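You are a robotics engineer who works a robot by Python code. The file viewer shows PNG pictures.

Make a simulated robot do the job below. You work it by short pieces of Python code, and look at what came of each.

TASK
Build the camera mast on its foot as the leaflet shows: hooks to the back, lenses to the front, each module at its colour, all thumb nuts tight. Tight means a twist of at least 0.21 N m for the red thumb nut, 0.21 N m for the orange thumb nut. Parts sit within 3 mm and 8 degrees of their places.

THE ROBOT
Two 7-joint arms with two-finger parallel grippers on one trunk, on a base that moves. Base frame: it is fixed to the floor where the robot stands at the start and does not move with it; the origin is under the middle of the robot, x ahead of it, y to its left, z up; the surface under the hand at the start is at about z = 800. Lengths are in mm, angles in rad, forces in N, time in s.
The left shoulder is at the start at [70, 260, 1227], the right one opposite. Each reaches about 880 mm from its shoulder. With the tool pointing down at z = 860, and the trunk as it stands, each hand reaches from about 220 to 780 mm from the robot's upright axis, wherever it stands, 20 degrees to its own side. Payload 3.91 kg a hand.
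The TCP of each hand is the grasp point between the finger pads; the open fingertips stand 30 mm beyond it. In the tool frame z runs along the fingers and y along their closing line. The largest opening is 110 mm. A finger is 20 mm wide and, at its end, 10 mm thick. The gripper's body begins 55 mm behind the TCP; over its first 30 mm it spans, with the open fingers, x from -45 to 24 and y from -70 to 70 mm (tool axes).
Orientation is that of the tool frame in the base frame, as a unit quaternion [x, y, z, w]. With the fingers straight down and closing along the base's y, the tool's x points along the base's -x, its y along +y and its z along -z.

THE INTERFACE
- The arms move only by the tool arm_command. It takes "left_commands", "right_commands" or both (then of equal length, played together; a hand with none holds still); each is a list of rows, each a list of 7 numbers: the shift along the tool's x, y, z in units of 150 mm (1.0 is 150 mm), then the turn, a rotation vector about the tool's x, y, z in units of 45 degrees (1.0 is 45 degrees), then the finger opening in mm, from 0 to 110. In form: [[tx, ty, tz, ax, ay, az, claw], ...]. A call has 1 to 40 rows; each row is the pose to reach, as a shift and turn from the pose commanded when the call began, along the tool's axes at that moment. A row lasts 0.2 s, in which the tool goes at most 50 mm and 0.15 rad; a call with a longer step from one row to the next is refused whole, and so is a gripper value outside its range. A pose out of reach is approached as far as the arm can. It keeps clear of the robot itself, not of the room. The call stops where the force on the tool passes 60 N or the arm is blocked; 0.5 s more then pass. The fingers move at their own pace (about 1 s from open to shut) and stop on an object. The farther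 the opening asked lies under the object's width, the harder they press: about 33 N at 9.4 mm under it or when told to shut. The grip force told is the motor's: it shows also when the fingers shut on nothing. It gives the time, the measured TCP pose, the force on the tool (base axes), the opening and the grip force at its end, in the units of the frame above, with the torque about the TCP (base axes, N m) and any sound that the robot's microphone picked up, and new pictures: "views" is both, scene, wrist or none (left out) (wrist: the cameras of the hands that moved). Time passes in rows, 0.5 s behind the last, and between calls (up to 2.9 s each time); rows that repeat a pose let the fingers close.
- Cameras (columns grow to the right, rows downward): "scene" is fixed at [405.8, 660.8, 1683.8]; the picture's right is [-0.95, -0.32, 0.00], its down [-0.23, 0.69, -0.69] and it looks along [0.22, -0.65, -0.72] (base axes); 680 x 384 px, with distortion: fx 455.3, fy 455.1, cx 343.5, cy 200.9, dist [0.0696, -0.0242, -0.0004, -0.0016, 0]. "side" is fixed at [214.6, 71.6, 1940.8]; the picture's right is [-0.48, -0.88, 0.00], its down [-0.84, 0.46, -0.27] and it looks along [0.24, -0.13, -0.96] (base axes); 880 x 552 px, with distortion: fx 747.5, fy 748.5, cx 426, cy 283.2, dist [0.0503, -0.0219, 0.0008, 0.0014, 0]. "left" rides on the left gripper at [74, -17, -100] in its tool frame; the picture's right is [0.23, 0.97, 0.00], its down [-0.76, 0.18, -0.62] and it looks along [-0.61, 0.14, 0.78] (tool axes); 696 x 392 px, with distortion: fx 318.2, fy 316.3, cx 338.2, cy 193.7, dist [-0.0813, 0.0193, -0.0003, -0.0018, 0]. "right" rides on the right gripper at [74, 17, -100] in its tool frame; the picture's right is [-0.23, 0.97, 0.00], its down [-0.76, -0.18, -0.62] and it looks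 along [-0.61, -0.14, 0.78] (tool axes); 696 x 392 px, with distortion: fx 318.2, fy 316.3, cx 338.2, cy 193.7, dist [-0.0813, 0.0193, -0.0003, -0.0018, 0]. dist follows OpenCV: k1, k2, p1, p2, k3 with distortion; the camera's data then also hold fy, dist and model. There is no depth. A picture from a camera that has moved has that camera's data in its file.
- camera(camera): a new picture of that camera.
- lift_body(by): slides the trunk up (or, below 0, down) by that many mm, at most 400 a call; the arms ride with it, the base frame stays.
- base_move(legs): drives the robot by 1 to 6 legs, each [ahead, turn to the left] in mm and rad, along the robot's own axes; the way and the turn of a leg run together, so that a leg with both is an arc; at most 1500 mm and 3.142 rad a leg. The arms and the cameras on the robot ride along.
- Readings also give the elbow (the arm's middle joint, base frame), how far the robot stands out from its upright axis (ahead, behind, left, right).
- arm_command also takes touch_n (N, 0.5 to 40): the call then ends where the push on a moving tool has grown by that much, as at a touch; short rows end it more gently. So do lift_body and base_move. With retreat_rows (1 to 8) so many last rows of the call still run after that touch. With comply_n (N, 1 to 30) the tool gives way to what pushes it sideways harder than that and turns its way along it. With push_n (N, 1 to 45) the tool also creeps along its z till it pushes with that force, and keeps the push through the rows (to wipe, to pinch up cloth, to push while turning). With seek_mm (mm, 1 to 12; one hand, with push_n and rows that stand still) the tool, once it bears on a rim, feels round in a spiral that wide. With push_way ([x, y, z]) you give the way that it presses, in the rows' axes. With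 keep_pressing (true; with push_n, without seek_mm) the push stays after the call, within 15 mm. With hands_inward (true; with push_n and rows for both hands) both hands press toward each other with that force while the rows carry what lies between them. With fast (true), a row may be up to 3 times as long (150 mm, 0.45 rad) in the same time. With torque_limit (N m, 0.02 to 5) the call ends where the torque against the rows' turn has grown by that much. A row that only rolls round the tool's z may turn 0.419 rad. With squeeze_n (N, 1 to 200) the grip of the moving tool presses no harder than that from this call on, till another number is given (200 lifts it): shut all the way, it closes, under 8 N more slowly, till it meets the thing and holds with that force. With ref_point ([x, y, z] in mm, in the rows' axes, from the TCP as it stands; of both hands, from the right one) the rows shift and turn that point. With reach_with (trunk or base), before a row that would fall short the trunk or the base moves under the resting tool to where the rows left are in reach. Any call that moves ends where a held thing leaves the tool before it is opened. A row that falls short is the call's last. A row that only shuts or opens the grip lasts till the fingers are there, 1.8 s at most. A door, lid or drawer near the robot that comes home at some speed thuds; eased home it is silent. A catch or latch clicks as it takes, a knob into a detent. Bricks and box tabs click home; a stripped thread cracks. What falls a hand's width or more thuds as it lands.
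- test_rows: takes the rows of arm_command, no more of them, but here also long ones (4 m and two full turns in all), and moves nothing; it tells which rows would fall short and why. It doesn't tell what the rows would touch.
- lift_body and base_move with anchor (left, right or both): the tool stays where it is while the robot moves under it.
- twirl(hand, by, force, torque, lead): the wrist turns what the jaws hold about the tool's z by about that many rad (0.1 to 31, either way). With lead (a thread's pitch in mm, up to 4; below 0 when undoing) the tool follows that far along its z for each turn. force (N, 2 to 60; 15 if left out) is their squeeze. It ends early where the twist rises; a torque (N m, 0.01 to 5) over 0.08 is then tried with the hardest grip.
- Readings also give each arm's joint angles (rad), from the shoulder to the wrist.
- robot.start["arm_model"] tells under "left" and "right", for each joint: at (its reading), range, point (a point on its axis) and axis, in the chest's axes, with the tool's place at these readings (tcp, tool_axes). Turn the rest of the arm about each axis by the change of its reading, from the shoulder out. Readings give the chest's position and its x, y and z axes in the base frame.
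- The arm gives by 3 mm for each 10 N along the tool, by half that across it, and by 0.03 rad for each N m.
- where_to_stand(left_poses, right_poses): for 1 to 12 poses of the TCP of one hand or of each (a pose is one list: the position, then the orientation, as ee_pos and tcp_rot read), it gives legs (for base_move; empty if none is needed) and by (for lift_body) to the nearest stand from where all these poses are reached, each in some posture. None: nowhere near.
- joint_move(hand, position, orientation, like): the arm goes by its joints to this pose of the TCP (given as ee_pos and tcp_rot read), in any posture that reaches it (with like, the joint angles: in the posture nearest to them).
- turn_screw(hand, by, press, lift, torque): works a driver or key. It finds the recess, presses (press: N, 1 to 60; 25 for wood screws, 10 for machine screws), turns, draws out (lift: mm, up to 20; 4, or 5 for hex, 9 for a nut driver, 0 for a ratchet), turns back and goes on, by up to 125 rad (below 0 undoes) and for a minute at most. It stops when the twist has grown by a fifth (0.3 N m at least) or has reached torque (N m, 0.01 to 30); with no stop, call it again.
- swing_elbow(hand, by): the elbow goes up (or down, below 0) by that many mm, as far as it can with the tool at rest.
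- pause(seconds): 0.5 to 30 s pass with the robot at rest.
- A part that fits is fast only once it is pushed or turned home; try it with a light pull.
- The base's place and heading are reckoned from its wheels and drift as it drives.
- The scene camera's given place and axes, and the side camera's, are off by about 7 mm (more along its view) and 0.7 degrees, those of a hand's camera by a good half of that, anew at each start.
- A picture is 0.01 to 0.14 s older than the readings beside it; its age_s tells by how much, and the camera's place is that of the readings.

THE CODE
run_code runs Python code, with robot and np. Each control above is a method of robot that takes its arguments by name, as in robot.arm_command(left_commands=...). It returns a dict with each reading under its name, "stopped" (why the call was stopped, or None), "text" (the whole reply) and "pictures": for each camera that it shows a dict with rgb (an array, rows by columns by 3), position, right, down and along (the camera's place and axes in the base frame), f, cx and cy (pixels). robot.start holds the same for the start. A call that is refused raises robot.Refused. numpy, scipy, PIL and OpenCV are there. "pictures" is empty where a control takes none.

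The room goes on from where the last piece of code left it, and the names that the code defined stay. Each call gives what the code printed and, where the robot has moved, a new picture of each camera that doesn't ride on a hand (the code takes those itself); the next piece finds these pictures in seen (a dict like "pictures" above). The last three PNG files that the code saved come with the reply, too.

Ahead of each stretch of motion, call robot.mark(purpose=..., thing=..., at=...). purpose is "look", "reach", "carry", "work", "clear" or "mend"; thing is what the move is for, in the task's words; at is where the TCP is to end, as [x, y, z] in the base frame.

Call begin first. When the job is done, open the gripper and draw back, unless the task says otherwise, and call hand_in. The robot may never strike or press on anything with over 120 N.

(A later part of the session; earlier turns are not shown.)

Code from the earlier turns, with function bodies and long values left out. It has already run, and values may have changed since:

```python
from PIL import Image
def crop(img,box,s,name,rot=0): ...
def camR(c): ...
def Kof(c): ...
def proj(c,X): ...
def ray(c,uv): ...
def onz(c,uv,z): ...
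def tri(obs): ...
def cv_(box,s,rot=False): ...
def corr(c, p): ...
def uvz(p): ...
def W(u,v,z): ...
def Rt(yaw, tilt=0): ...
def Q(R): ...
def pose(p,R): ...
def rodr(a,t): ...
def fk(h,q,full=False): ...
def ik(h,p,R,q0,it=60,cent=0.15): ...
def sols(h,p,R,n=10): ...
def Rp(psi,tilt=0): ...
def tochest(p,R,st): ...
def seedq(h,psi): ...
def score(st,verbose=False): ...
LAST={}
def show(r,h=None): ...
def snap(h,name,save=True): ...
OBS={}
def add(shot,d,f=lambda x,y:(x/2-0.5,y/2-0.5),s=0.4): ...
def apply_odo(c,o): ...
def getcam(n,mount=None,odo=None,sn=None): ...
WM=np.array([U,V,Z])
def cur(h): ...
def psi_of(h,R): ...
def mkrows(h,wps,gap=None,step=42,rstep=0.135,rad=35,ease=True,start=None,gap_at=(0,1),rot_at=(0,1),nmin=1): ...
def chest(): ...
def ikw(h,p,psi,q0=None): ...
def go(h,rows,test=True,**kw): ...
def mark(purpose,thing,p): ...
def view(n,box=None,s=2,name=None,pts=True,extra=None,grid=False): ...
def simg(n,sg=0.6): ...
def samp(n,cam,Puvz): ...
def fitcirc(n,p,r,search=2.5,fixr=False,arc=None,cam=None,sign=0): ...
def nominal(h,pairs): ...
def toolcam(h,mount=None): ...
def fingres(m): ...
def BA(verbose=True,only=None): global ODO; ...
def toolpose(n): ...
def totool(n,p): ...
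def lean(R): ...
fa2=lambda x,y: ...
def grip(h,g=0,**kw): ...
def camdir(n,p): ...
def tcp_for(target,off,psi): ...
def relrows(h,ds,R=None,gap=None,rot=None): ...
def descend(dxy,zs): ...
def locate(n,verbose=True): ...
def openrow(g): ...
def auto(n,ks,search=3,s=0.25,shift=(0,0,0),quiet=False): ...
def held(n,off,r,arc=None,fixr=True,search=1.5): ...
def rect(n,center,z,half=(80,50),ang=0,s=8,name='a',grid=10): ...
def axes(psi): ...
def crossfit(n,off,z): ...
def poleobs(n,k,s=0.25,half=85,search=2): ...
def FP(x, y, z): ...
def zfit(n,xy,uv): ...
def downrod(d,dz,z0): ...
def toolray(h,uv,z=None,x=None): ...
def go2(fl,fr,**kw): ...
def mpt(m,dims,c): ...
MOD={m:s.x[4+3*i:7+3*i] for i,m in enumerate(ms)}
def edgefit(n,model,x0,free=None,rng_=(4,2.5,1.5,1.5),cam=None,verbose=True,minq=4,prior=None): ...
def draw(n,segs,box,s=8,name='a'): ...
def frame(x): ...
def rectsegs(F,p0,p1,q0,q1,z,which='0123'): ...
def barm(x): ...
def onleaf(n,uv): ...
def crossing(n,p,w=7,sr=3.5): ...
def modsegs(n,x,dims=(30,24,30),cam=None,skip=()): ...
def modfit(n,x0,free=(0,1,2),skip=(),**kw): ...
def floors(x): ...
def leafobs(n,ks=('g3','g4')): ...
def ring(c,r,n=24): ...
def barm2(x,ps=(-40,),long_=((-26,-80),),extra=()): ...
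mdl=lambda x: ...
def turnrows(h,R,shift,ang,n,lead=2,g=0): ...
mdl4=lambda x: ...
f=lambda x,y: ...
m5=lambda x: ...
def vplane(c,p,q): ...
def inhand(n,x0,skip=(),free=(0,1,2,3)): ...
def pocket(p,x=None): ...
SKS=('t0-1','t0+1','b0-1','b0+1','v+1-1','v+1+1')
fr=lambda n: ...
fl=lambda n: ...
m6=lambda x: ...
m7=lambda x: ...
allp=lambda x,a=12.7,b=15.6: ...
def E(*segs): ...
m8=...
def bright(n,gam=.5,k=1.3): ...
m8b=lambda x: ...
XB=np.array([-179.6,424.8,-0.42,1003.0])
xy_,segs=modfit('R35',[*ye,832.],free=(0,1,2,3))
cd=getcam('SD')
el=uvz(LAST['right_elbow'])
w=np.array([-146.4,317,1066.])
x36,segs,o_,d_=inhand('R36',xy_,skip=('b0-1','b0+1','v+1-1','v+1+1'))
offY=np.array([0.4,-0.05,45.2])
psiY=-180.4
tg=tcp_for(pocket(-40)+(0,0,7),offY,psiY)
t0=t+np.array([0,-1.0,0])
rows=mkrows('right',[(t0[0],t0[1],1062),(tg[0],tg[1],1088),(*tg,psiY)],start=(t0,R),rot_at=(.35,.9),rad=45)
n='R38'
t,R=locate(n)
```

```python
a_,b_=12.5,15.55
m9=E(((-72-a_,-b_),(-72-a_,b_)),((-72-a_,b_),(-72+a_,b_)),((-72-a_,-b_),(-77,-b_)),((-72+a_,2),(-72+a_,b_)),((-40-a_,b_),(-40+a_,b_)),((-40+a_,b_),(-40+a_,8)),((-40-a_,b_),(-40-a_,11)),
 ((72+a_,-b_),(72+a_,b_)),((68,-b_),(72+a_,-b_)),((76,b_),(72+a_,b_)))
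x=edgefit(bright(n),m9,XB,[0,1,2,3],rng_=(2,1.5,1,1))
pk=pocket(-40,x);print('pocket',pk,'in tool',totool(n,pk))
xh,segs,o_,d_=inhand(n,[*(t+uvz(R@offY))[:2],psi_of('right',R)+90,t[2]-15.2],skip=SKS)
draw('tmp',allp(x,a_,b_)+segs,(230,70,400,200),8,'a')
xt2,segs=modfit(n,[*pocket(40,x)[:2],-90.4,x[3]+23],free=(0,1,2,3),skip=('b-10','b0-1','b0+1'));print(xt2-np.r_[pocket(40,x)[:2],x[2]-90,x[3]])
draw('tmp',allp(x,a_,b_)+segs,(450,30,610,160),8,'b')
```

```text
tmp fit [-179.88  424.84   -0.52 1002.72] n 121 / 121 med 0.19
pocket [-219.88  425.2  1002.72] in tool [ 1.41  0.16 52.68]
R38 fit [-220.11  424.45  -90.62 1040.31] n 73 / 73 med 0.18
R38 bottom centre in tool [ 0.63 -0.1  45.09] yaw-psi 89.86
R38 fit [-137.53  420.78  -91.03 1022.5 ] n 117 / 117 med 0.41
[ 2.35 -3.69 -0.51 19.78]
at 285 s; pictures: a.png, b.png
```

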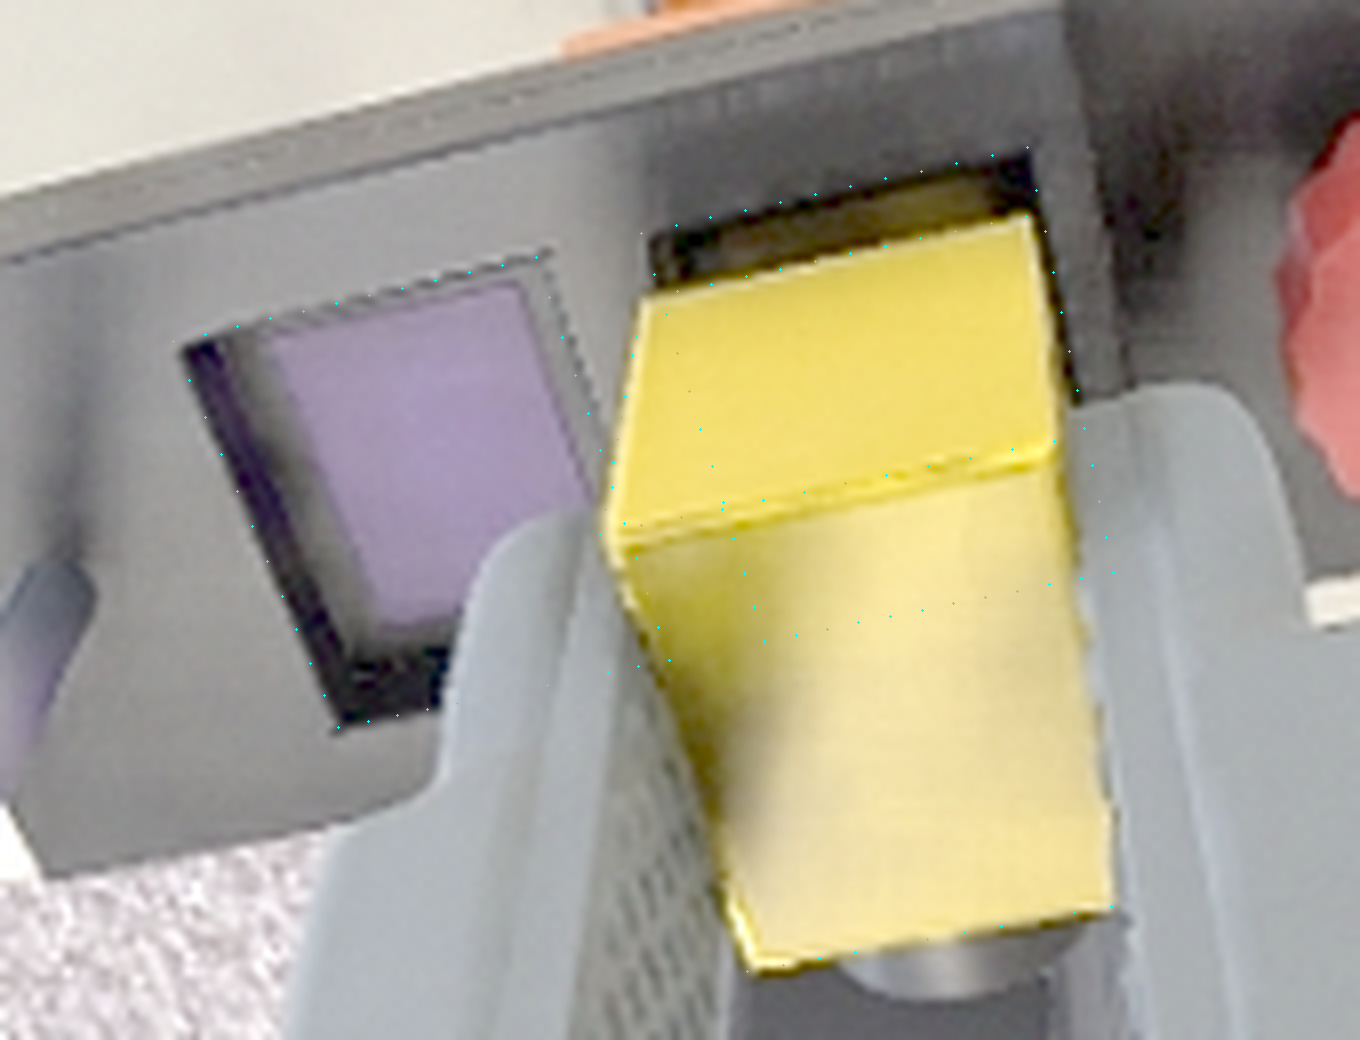

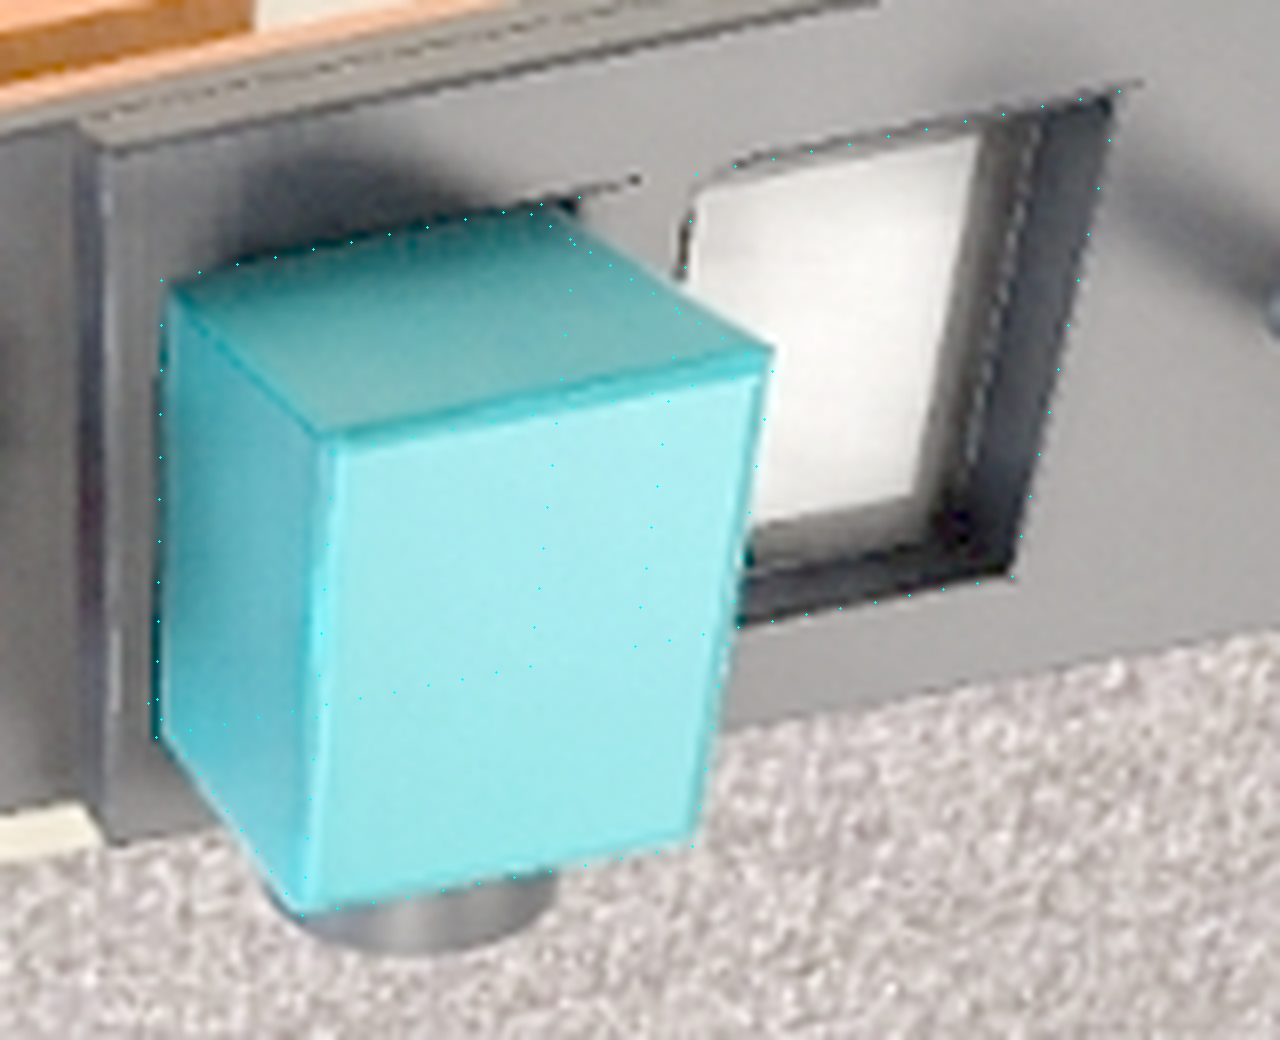

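```python
mark('carry','yellow module',(-219.8,424.8,1041))
rows=relrows('right',[(0.05,0.8,z) for z in(-1.5,-4,-6.5,-9,-11.5,-14,-16,-17.5)],R)
r=go('right',rows,touch_n=9)
snap('right','R39',False);n='R39'
auto(n,['scrBL']);t,R=locate(n)
x=edgefit(bright(n),lambda x:[s for i,s in enumerate(m9(x)) if i not in(2,5,6)],x,[0,1,2,3],rng_=(3,2,1,1))
pk=pocket(-40,x);print('pocket',pk,'in tool',totool(n,pk))
draw(bright(n,.6,1.2),allp(x,a_,b_),(150,20,620,220),3,'a')
```

```text
t=286.9 stopped=stopped in row 8 (right hand): the force on the tool changed by as much as was asked; the commanded pose now lies on the row's line, as far along as the tool got
 right: uvz=[-220.    425.97 1042.6 ] psi=179.47 lean=[-0.15 -0.38] F=[ 0.81 -1.28  0.7 ] tq=[-0.02, -0.02, 0.04] gap=22.8 gf=33.2 q=[1.878, -0.127, -1.848, 1.892, -1.173, 0.195, 0.148]
 extra={"right joints allow a turn about the tool's z of": [2.793, -3.316], 'stopped in row 8 (right hand)': "the force on the tool changed by as much as was asked; the commanded pose now lies on the row's line, as far along as the tool got"}
["right joints allow a turn about the tool's z of: [2.793, -3.316]", "stopped in row 8 (right hand): the force on the tool changed by as much as was asked; the commanded pose now lies on the row's line, as far along as the tool got"]
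R39 scrBL d [-0.13 -0.87] r 3.89 q 9.6 [607.34  25.57] 
R39 res [[-0.0, -0.0]] tool [-220.4   424.78 1042.49] [-0.1  -0.24] -180.53
tmp fit [-180.23  424.64   -0.58 1002.99] n 117 / 117 med 0.15
pocket [-220.23  425.04 1002.99] in tool [ 0.43  0.23 39.5 ]
at 287 s; pictures: scene, side, a.png
```

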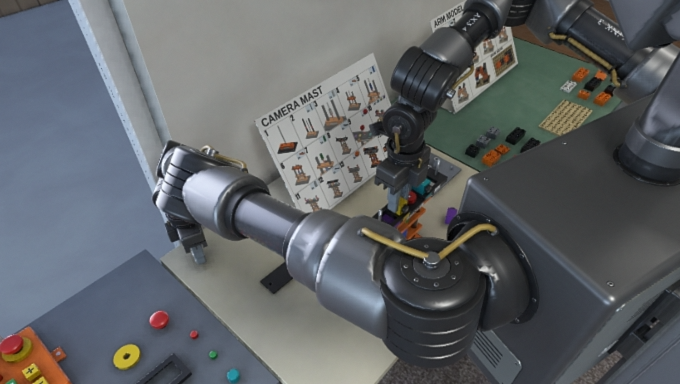

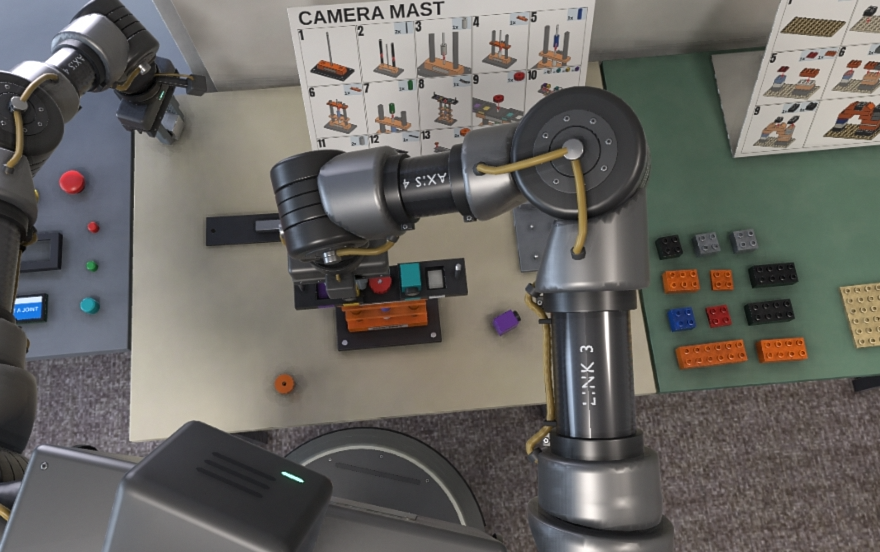

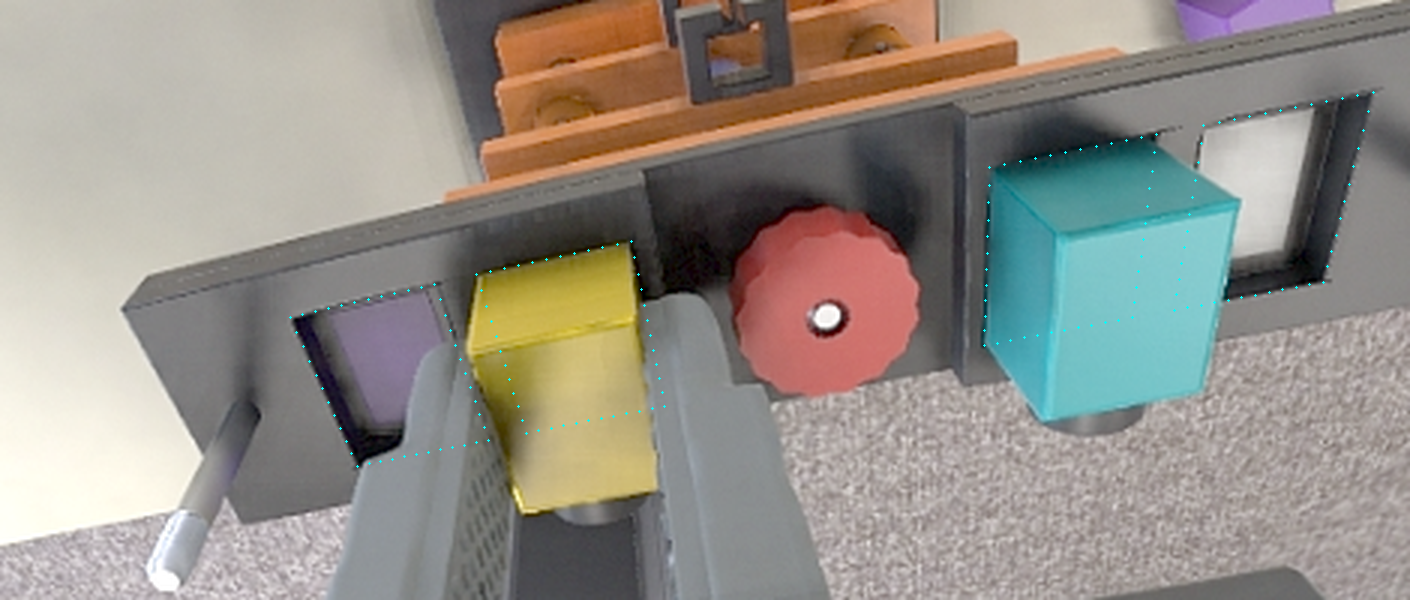

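```python
pu=MOD['purple'];print(pu);a=np.radians(pu[2]);pp=np.array(pu[:2])+3.3*np.array([np.cos(a),np.sin(a)])
mark('clear','yellow module',(t[0],t[1],1075))
r=grip('right',31)
mark('reach','purple module',(pp[0],pp[1],843))
rows=mkrows('right',[(t[0],t[1],1093),(pp[0],pp[1],1093),(pp[0],pp[1],878,pu[2]-180)],gap=(31,56),gap_at=(.15,.6),rot_at=(.15,.6),start=(t,R),rad=32)
r=go('right',rows)
snap('right','R40',False);view('R40',None,2,'a')
xp_,segs=modfit('R40',[*pu,832.],free=(0,1,2,3));print(toolpose('R40')[0])
```

```text
[ -0.26 395.16  24.18]
t=287.7 stopped=None
 right: uvz=[-220.12  426.24 1042.4 ] psi=179.47 lean=[-0.15 -0.38] F=[-0.42 -0.52 -0.9 ] tq=[-0.02, -0.02, -0.01] gap=30.8 gf=0.1 q=[1.878, -0.127, -1.848, 1.892, -1.173, 0.195, 0.148]
 extra={'left_mean force': [-0.06, 0.16, -0.06], 'right_mean force': [-0.39, -0.23, 0.27], "right joints allow a turn about the tool's z of": [2.793, -3.316]}
["right joints allow a turn about the tool's z of: [2.793, -3.316]"]
t=290.9 stopped=None
 right: uvz=[  2.09 396.65 876.  ] psi=204.21 lean=[ 0.05 -0.1 ] F=[0.23 0.22 0.  ] tq=[0.02, 0.0, 0.05] gap=55.8 gf=0.0 q=[1.543, 0.396, -2.128, 1.95, -1.047, -0.223, -0.799]
 extra={"right joints allow a turn about the tool's z of": [3.84, -2.269]}
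["right joints allow a turn about the tool's z of: [3.84, -2.269]"]
R40 fit [  0.14 395.07  23.64 830.46] n 105 / 107 med 0.21
[  2.56 396.98 877.04]
at 291 s; pictures: scene, side, a.png
```

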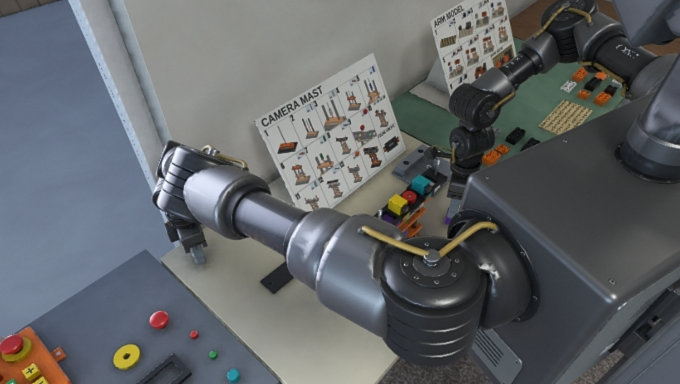

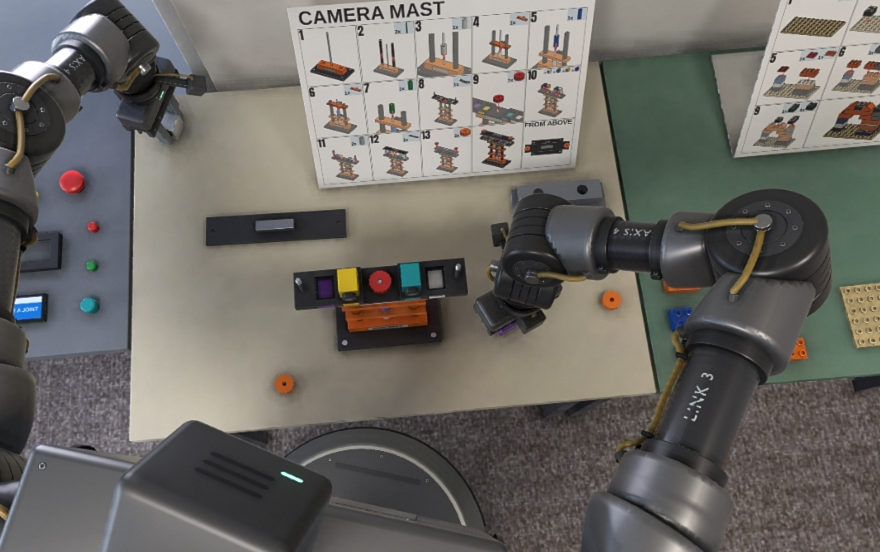

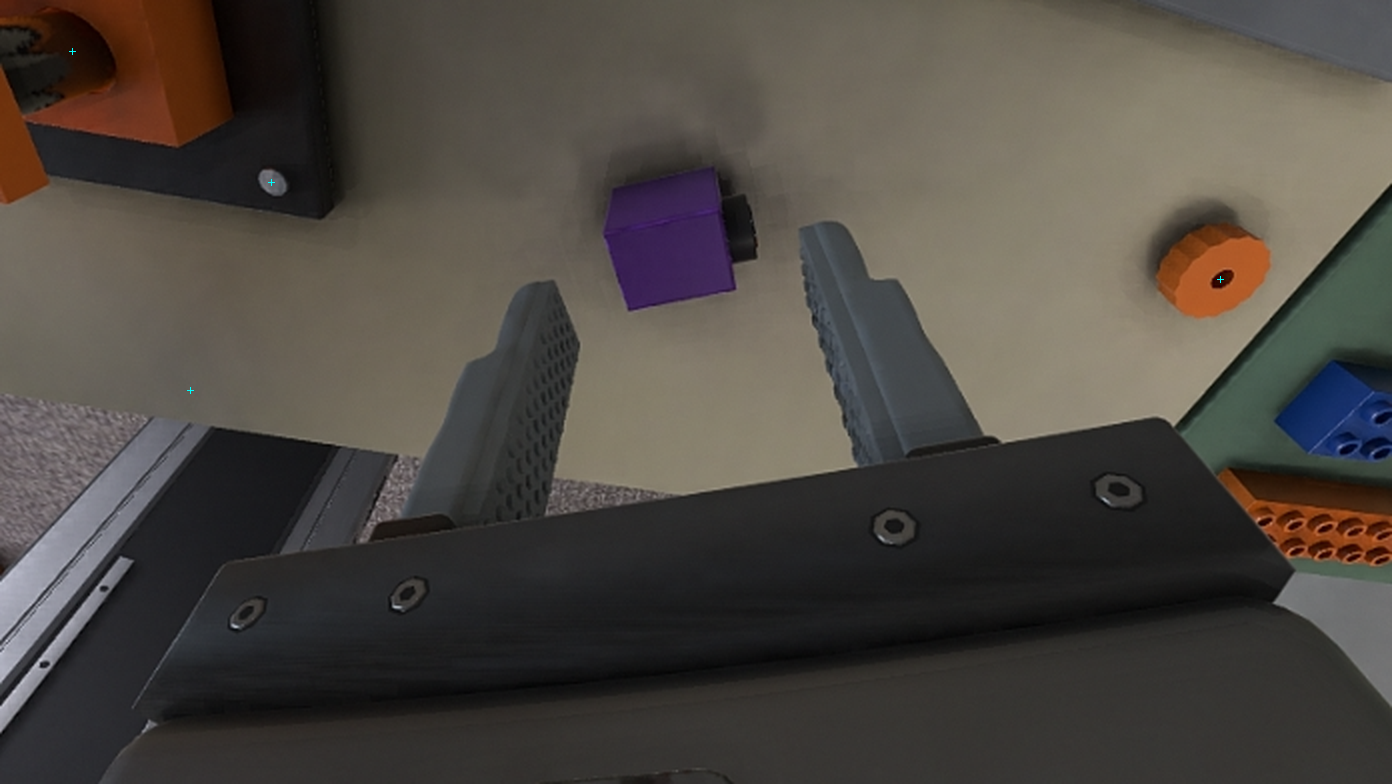

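```python
t,R=toolpose('R40');a=np.radians(xp_[2]);pp=xp_[:2]+3.3*np.array([np.cos(a),np.sin(a)])
mark('reach','purple module',(pp[0],pp[1],843))
rows=mkrows('right',[(pp[0],pp[1],865),(pp[0],pp[1],xp_[3]+12,xp_[2]-180+.2)],start=(t,R),nmin=4,rad=10)
r=go('right',rows)
snap('right','R41',False)
x41,segs,o_,d_=inhand('R41',xp_)
if abs(o_[0])<2.5 and abs(o_[1]+3.3)<4:
    grip('right',0)
    snap('right','R42',False)
    t,R=toolpose('R42')
    print([s[0] for s in modsegs('R42',x41)])
    x42,segs,offP,dP=inhand('R42',[*(t+uvz(R@np.array([o_[0],-3.2,o_[2]])))[:2],psi_of('right',R)+180,t[2]-o_[2]+30],skip=('t-10','b-10','v-1+1','v-1-1','v+1-1'));draw('R42',segs,(270,80,400,210),7,'a')
```

```text
t=292.2 stopped=None
 right: uvz=[  4.15 396.73 844.2 ] psi=203.75 lean=[-0.35  0.22] F=[-0.48  0.33  1.  ] tq=[-0.04, 0.0, 0.02] gap=55.8 gf=0.2 q=[1.468, 0.394, -2.143, 1.878, -1.0, -0.267, -0.859]
 extra={"right joints allow a turn about the tool's z of": [3.84, -2.269]}
["right joints allow a turn about the tool's z of: [3.84, -2.269]"]
R41 fit [ -2.34 394.4   23.71 830.27] n 126 / 126 med 0.33
R41 bottom centre in tool [-0.11 -3.78 42.13] yaw-psi 180.06
t=293.2 stopped=None
 right: uvz=[  4.07 397.13 843.8 ] psi=203.75 lean=[-0.25  0.27] F=[-0.85 -0.06 -0.1 ] tq=[-0.01, -0.02, -0.03] gap=35.8 gf=32.9 q=[1.468, 0.393, -2.143, 1.878, -1.0, -0.269, -0.857]
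 extra={'left_mean force': [-0.03, 0.0, -0.12], 'right_mean force': [-0.11, -0.23, 0.33], "right joints allow a turn about the tool's z of": [3.84, -2.269]}
["right joints allow a turn about the tool's z of: [3.84, -2.269]"]
['t-10', 't0-1', 'v-1+1', 't+10', 't0+1', 'b0+1']
R42 fit [  0.74 395.9   23.16 829.67] n 96 / 96 med 0.24
R42 bottom centre in tool [-0.96 -3.43 42.48] yaw-psi 179.45
at 293 s; pictures: scene, side, a.png
```

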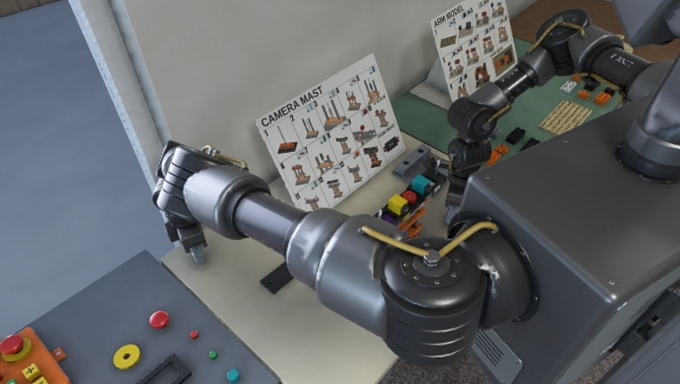

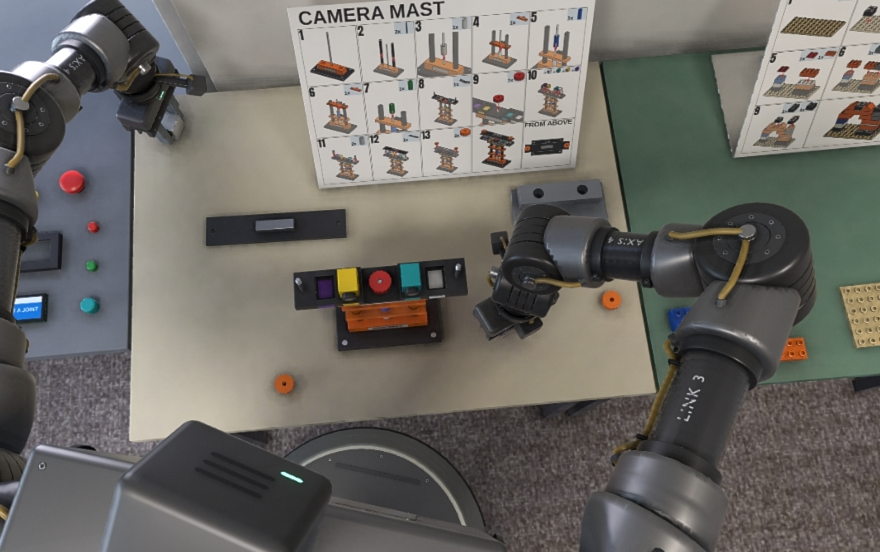

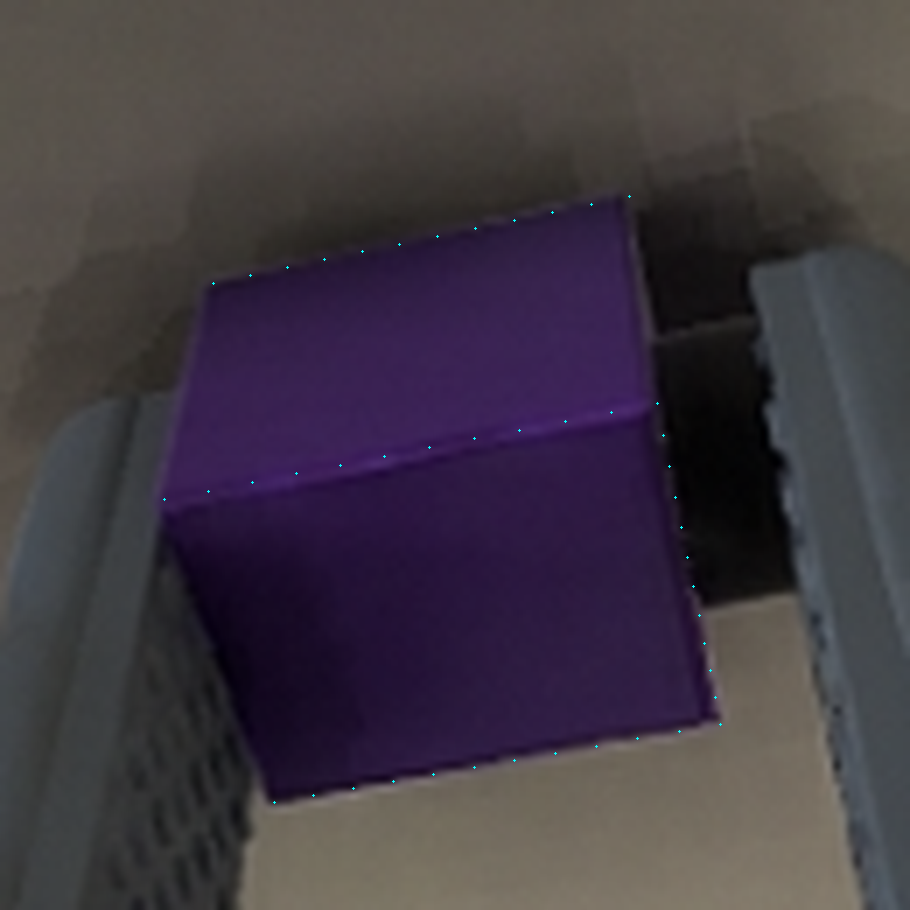

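```python
XB=np.array([-179.8,424.8,-0.48,1003.0])
offP=np.array([-0.5,-3.5,42.1]);psiP=-270.4
tg=tcp_for(pocket(-72)+(0,0,7),offP,psiP);print(tg)
mark('carry','purple module',tg)
rows=mkrows('right',[(t[0],t[1],1103),(tg[0],tg[1],1103),(*tg,psiP)],start=(t,R),rot_at=(.27,.8),rad=32)
r=go('right',rows)
snap('right','R43',False);n='R43'
view(n,None,2,'b')
auto(n,['scrBL','scrBR','scrFL','scrFR','or1','covL','covR']);t,R=locate(n)
draw(bright(n,.6,1.2),allp(XB),(220,0,480,240),4.4,'a')
```

```text
[-251.32  421.9  1052.1 ]
t=299.9 stopped=None
 right: uvz=[-251.38  420.66 1050.3 ] psi=89.58 lean=[-0.07  0.32] F=[-0.58  0.06 -0.4 ] tq=[0.0, -0.01, 0.02] gap=35.8 gf=33.1 q=[1.913, -0.208, -1.84, 1.857, -1.152, 0.222, 1.768]
 extra={"right joints allow a turn about the tool's z of": [1.222, -3.84]}
["right joints allow a turn about the tool's z of: [1.222, -3.84]"]
R43 scrBL d [-0.82 -2.58] r 2.86 q 3.3 [615.07  91.94] REJECTED
scrBR outside
R43 scrFL d [-0.   -0.11] r 3.89 q 8.9 [741.98  59.95] 
scrFR outside
R43 or1 d [-0.01 -0.34] r 3.06 q 7.5 [866.21 213.66] 
R43 covL d [ 0.82 -0.25] r 3.68 q 1.3 [512.78 412.21] REJECTED
R43 covR d [ 1.26 -1.79] r 2.74 q 5.0 [387.37 142.93] 
R43 res [[0.5, -0.2], [-0.2, -0.0], [-0.2, 0.4]] tool [-250.95  421.56 1052.91] [-0.15  0.58] -270.11
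at 300 s; pictures: scene, side, b.png, a.png
```

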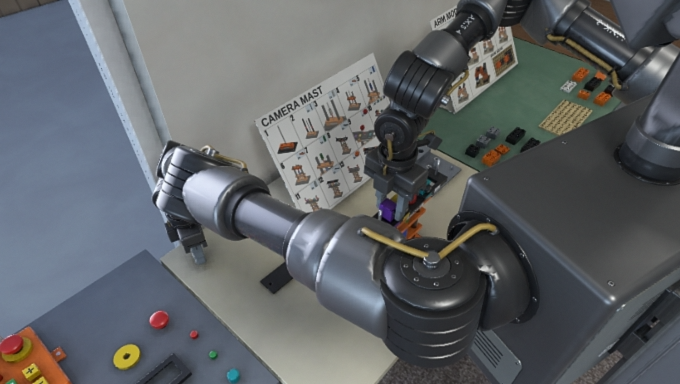

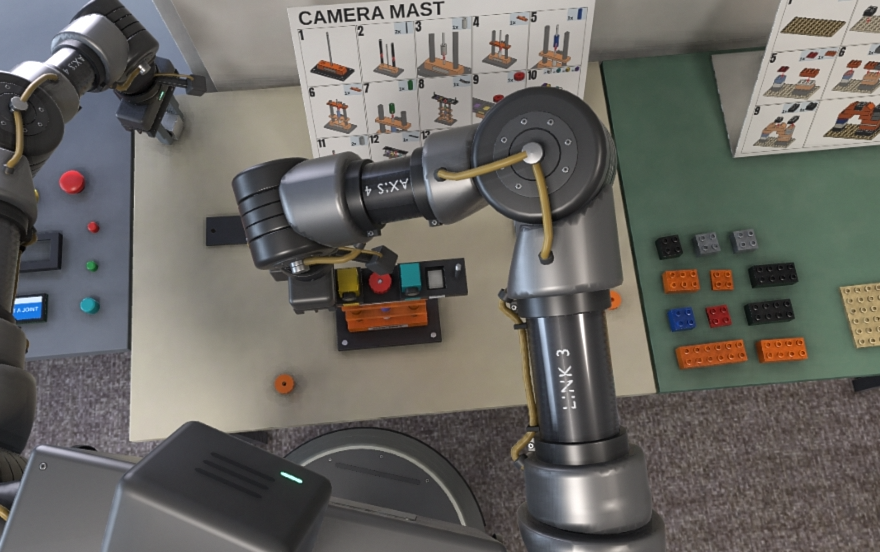

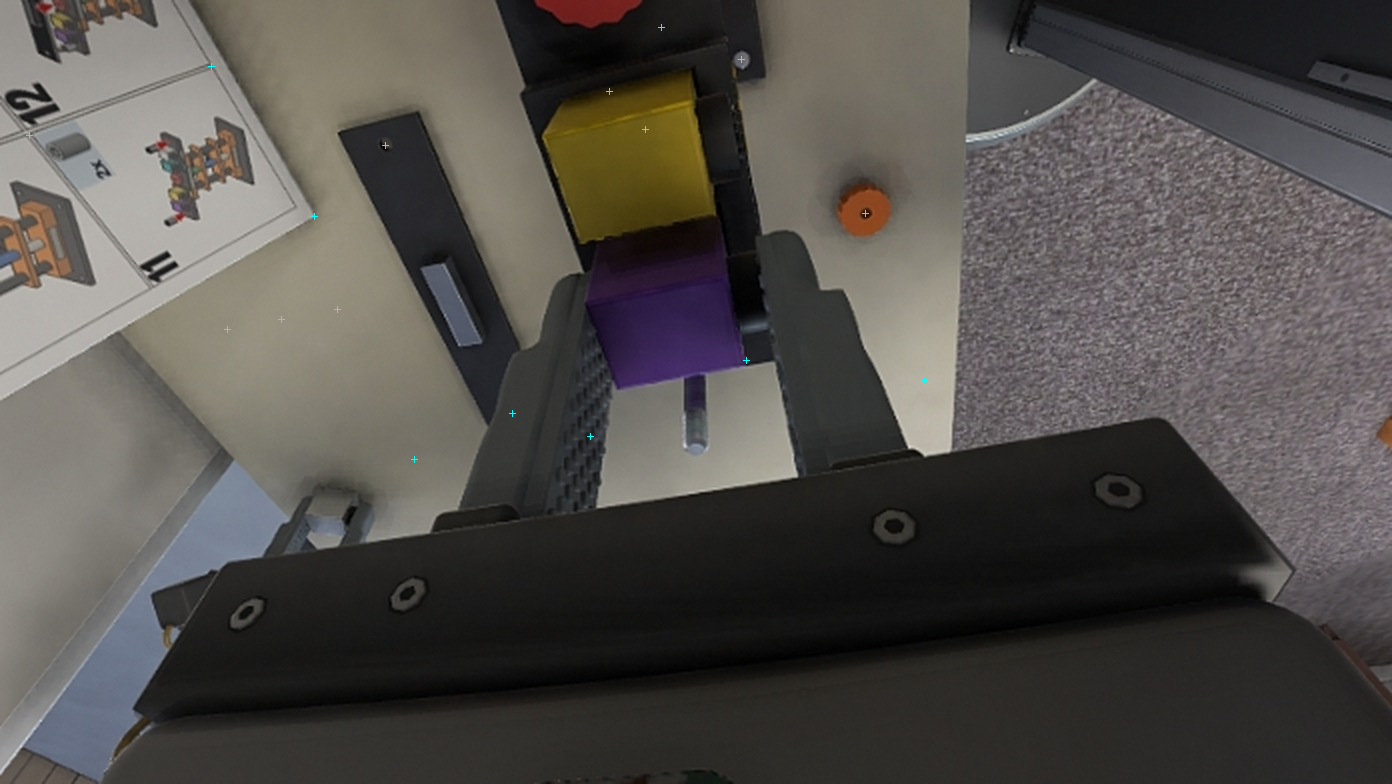

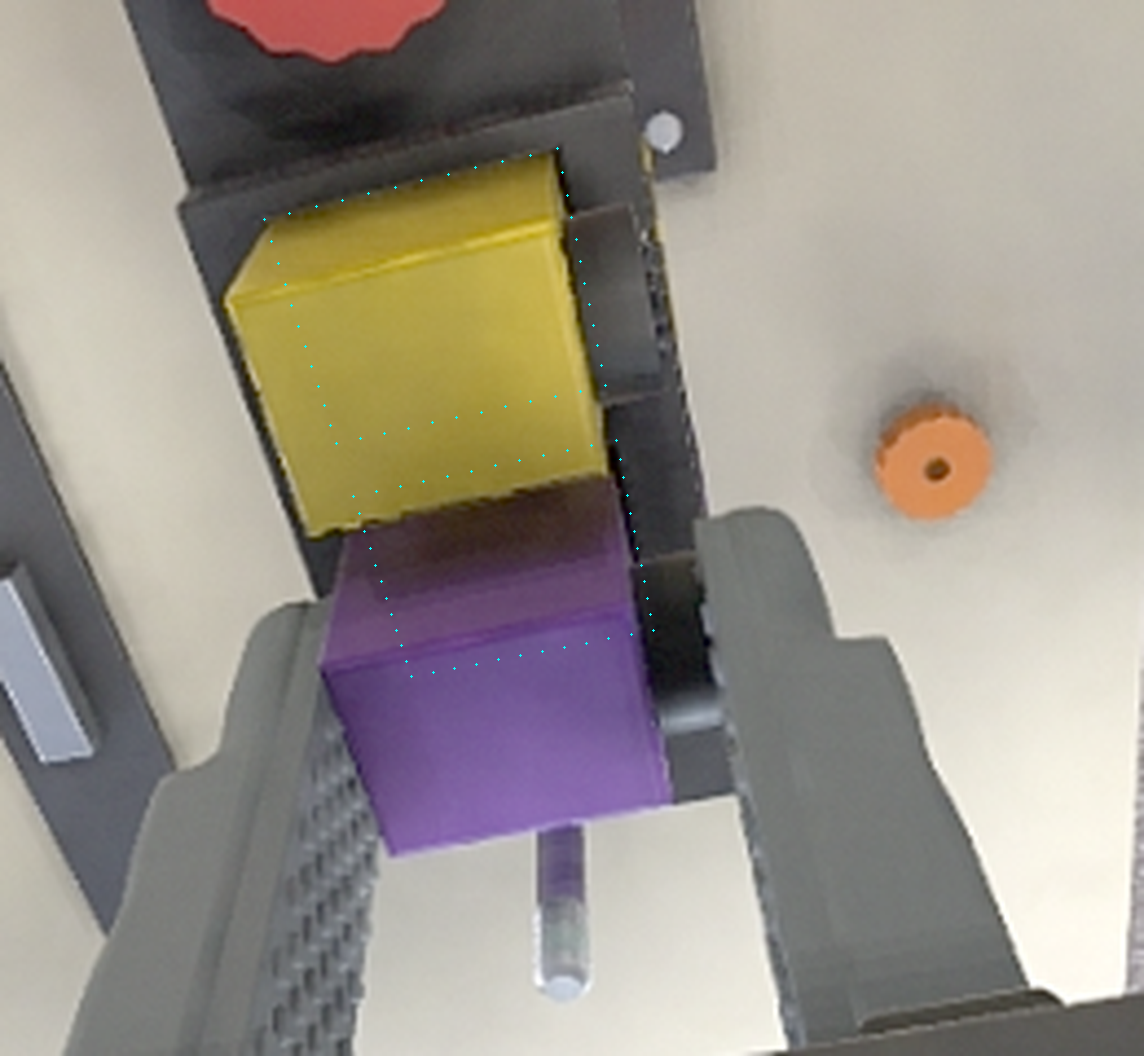

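```python
BX={}
BX['R39']=x.copy()
BX['R38']=edgefit(bright('R38'),m9,XB,[0,1,2,3],rng_=(2,1.5,1,1))
BX['R34']=edgefit(bright('R34'),m8b,[-179.43,425.28,-.45,1002.88],[0,1,2,3],rng_=(1.5,1,1))
BX['R33']=edgefit(bright('R33'),m8,[-179.86,424.73,-.4,1002.82],[0,1,2,3],rng_=(1.5,1,1))
for k in BX:
    xx=BX[k];F=frame(xx)
    mm=lambda p:[(F(-108,p[0],0),F(-30,p[0],0)),(F(p[1],-20,0) if k in('R33','R34') else F(p[1],0,0),F(p[1],22,0)),(F(p[2],22,0),F(p[2],-20 if k in('R33','R34') else 8,0)),(F(-108,p[3],0),F(-85,p[3],0))]
    p=edgefit(bright(k),mm,[24,-112,-24,-24],rng_=(3,1.5,1,1))
    if k=='R38': draw('tmp',mm(p),(180,50,400,210),6,'a')
    if k=='R33': draw('tmp',mm(p),(40,80,300,240),5,'b')
# stud tips in the bar frame by triangulation
def tobar(k,P): 
    xx=BX[k];a=np.radians(xx[2]);d=np.array(P)-[xx[0],xx[1],xx[3]];return np.array([d[0]*np.cos(a)+d[1]*np.sin(a),-d[0]*np.sin(a)+d[1]*np.cos(a),d[2]])
for k in BX:
    for s_ in(-100,100):
        for z in(39,41):
            P=frame(BX[k])(s_,0,z);px=proj(getcam(k),P@WM)[0]
            if 8<px[0]<688 and 8<px[1]<260:
                c,r_,q,px=fitcirc(k,P,2.3,2.5);print(k,s_,z,tobar(k,c),round(r_,2),round(q,1))
```

```text
tmp fit [-179.88  424.83   -0.52 1002.72] n 122 / 122 med 0.19
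tmp fit [-179.43  425.28   -0.45 1002.88] n 140 / 140 med 0.13
tmp fit [-179.94  424.63   -0.44 1002.61] n 171 / 171 med 0.16
tmp fit [  23.25 -111.42  -23.71  -23.75] n 104 / 105 med 0.16
tmp fit [  23.84 -111.46  -23.79  -23.98] n 99 / 99 med 0.24
tmp fit [  23.43 -111.64  -23.98  -23.65] n 117 / 119 med 0.12
tmp fit [  23.42 -111.61  -24.02  -23.69] n 117 / 117 med 0.08
R39 -100 39 [-100.29   -1.81   39.  ] 2.14 5.7
R39 -100 41 [-102.07   -2.48   41.  ] 2.03 9.1
R38 -100 39 [-99.72  -1.31  39.  ] 2.28 5.8
R38 -100 41 [-101.81   -2.26   41.  ] 2.05 9.8
R38 100 39 [98.91  1.95 39.  ] 2.16 6.4
R38 100 41 [103.3   -1.71  41.  ] 2.05 9.3
R34 -100 39 [-102.99    0.34   39.  ] 2.04 6.4
R34 -100 41 [-102.51    0.52   41.  ] 1.98 7.0
R34 100 39 [102.32  -2.45  39.  ] 2.71 5.1
R34 100 41 [101.61  -1.95  41.  ] 2.03 6.1
R33 -100 39 [-102.72    0.48   39.  ] 2.06 6.7
R33 -100 41 [-98.32   1.67  41.  ] 2.65 6.8
R33 100 39 [102.48  -3.23  39.  ] 2.07 6.6
R33 100 41 [101.68  -1.84  41.  ] 2.03 6.7
at 300 s; pictures: a.png, b.png
```

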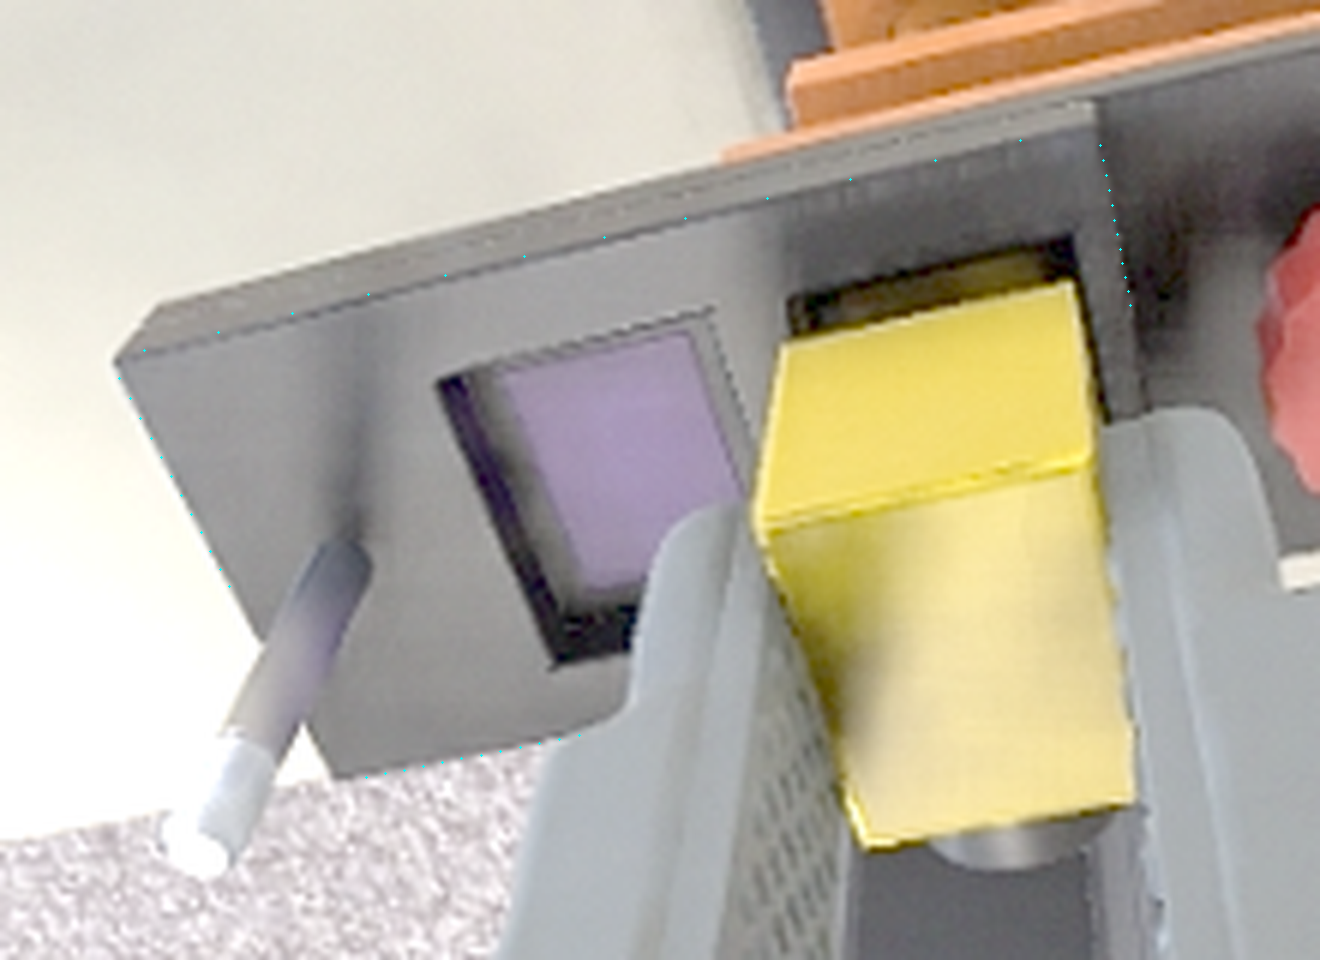

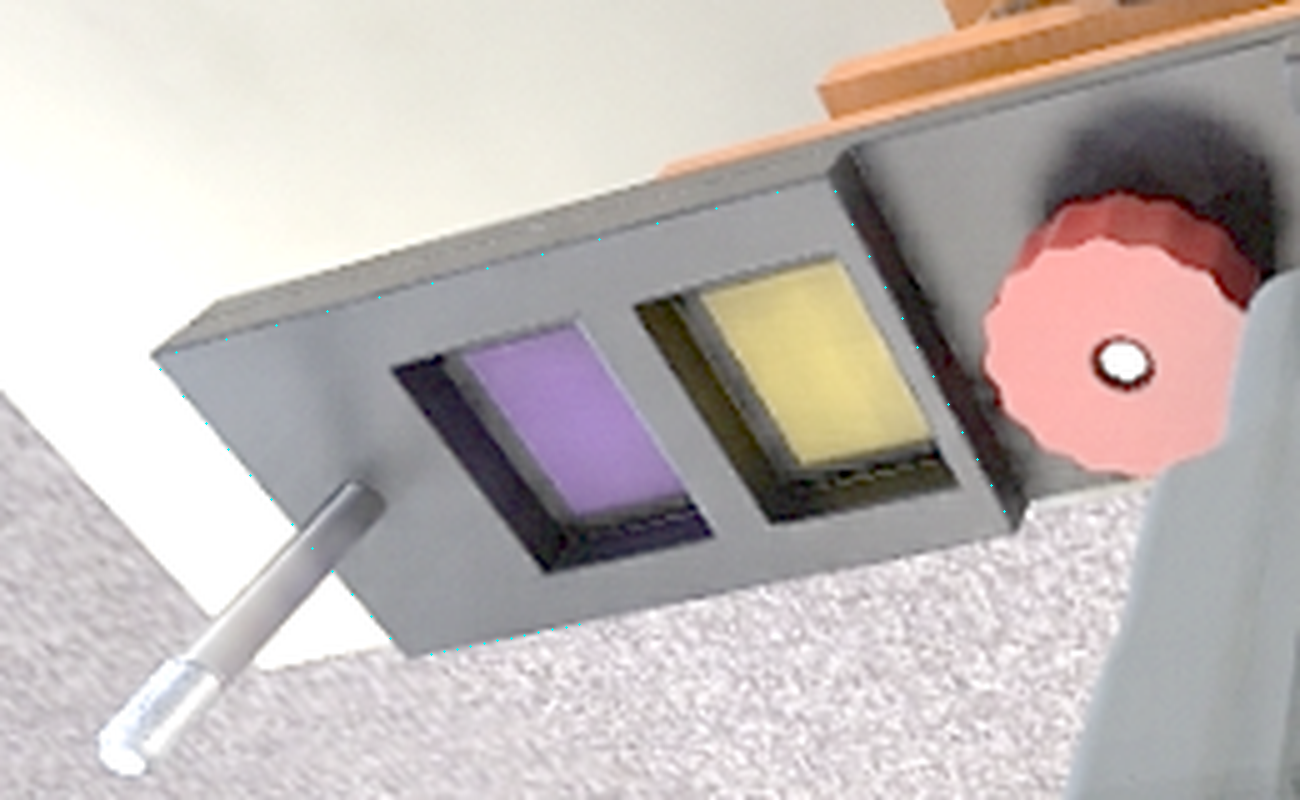

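```python
for z in(44.,):
  for k in BX:
    for s_ in(-100,100):
        P=frame(BX[k])(s_,0,z);px=proj(getcam(k),P@WM)[0]
        if 8<px[0]<688 and 8<px[1]<260:
            c,r_,q,px=fitcirc(k,P,2.05,1.5);print(k,s_,z,tobar(k,c),round(r_,2),round(q,1))
n='R43'
OBS.pop((n,'covR'),None);leafobs(n);t,R=locate(n)
m10=E(((-25,23.75),(-68,23.75)),((-111.7,-8),(-111.7,-20)),((-23.9,22),(-23.9,-22)),((-27.5,14),(-27.5,-14)),((-61,-15.55),(-72,-15.55)))
m10b=lambda x:m10(x)+[(frame(x)(-20,23.75,-7),frame(x)(-4,23.75,-7))]
x=edgefit(bright(n),m10b,XB,[0,1,2,3],rng_=(2,1.5,1,1))
c,r_,q,px=fitcirc(n,frame(x)(-100,0,44),2.05,1.5);BX[n]=x;print(tobar(n,c),r_,q)
pk=pocket(-72,x);print('pocket',pk,'in tool',totool(n,pk))
xh,segs,o_,d_=inhand(n,[*(t+uvz(R@offP))[:2],psi_of('right',R)+180,t[2]-12.1],skip=('t-10','b-10','b0+1','b0-1','v+1-1','v+1+1'))
draw('tmp',m10b(x)+segs,(240,0,420,240),4.5,'a')
```

```text
R39 -100 44.0 [-99.75  -0.19  44.  ] 1.97 9.2
R38 -100 44.0 [-99.76  -0.27  44.  ] 1.99 9.9
R34 -100 44.0 [-100.37    0.14   44.  ] 1.99 10.3
R34 100 44.0 [100.3    0.31  44.  ] 1.97 6.2
R33 -100 44.0 [-100.44   -0.13   44.  ] 1.98 10.1
R33 100 44.0 [100.49   0.25  44.  ] 1.97 6.7
R43 res [[0.1, -0.1], [-0.1, 0.0], [0.0, 0.2]] tool [-251.04  421.77 1051.89] [-0.15  0.43] -270.27
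tmp fit [-179.62  424.91   -0.38 1002.93] n 126 / 127 med 0.11
[-100.34    0.4    44.  ] 2.095502649587466 4.813072613109671
pocket [-251.62  425.39 1002.93] in tool [-0.48 -3.25 48.99]
R43 fit [-251.41  425.2   -89.8  1039.97] n 80 / 83 med 0.37
R43 bottom centre in tool [-0.29 -3.11 41.94] yaw-psi 180.47
at 300 s; pictures: a.png
```

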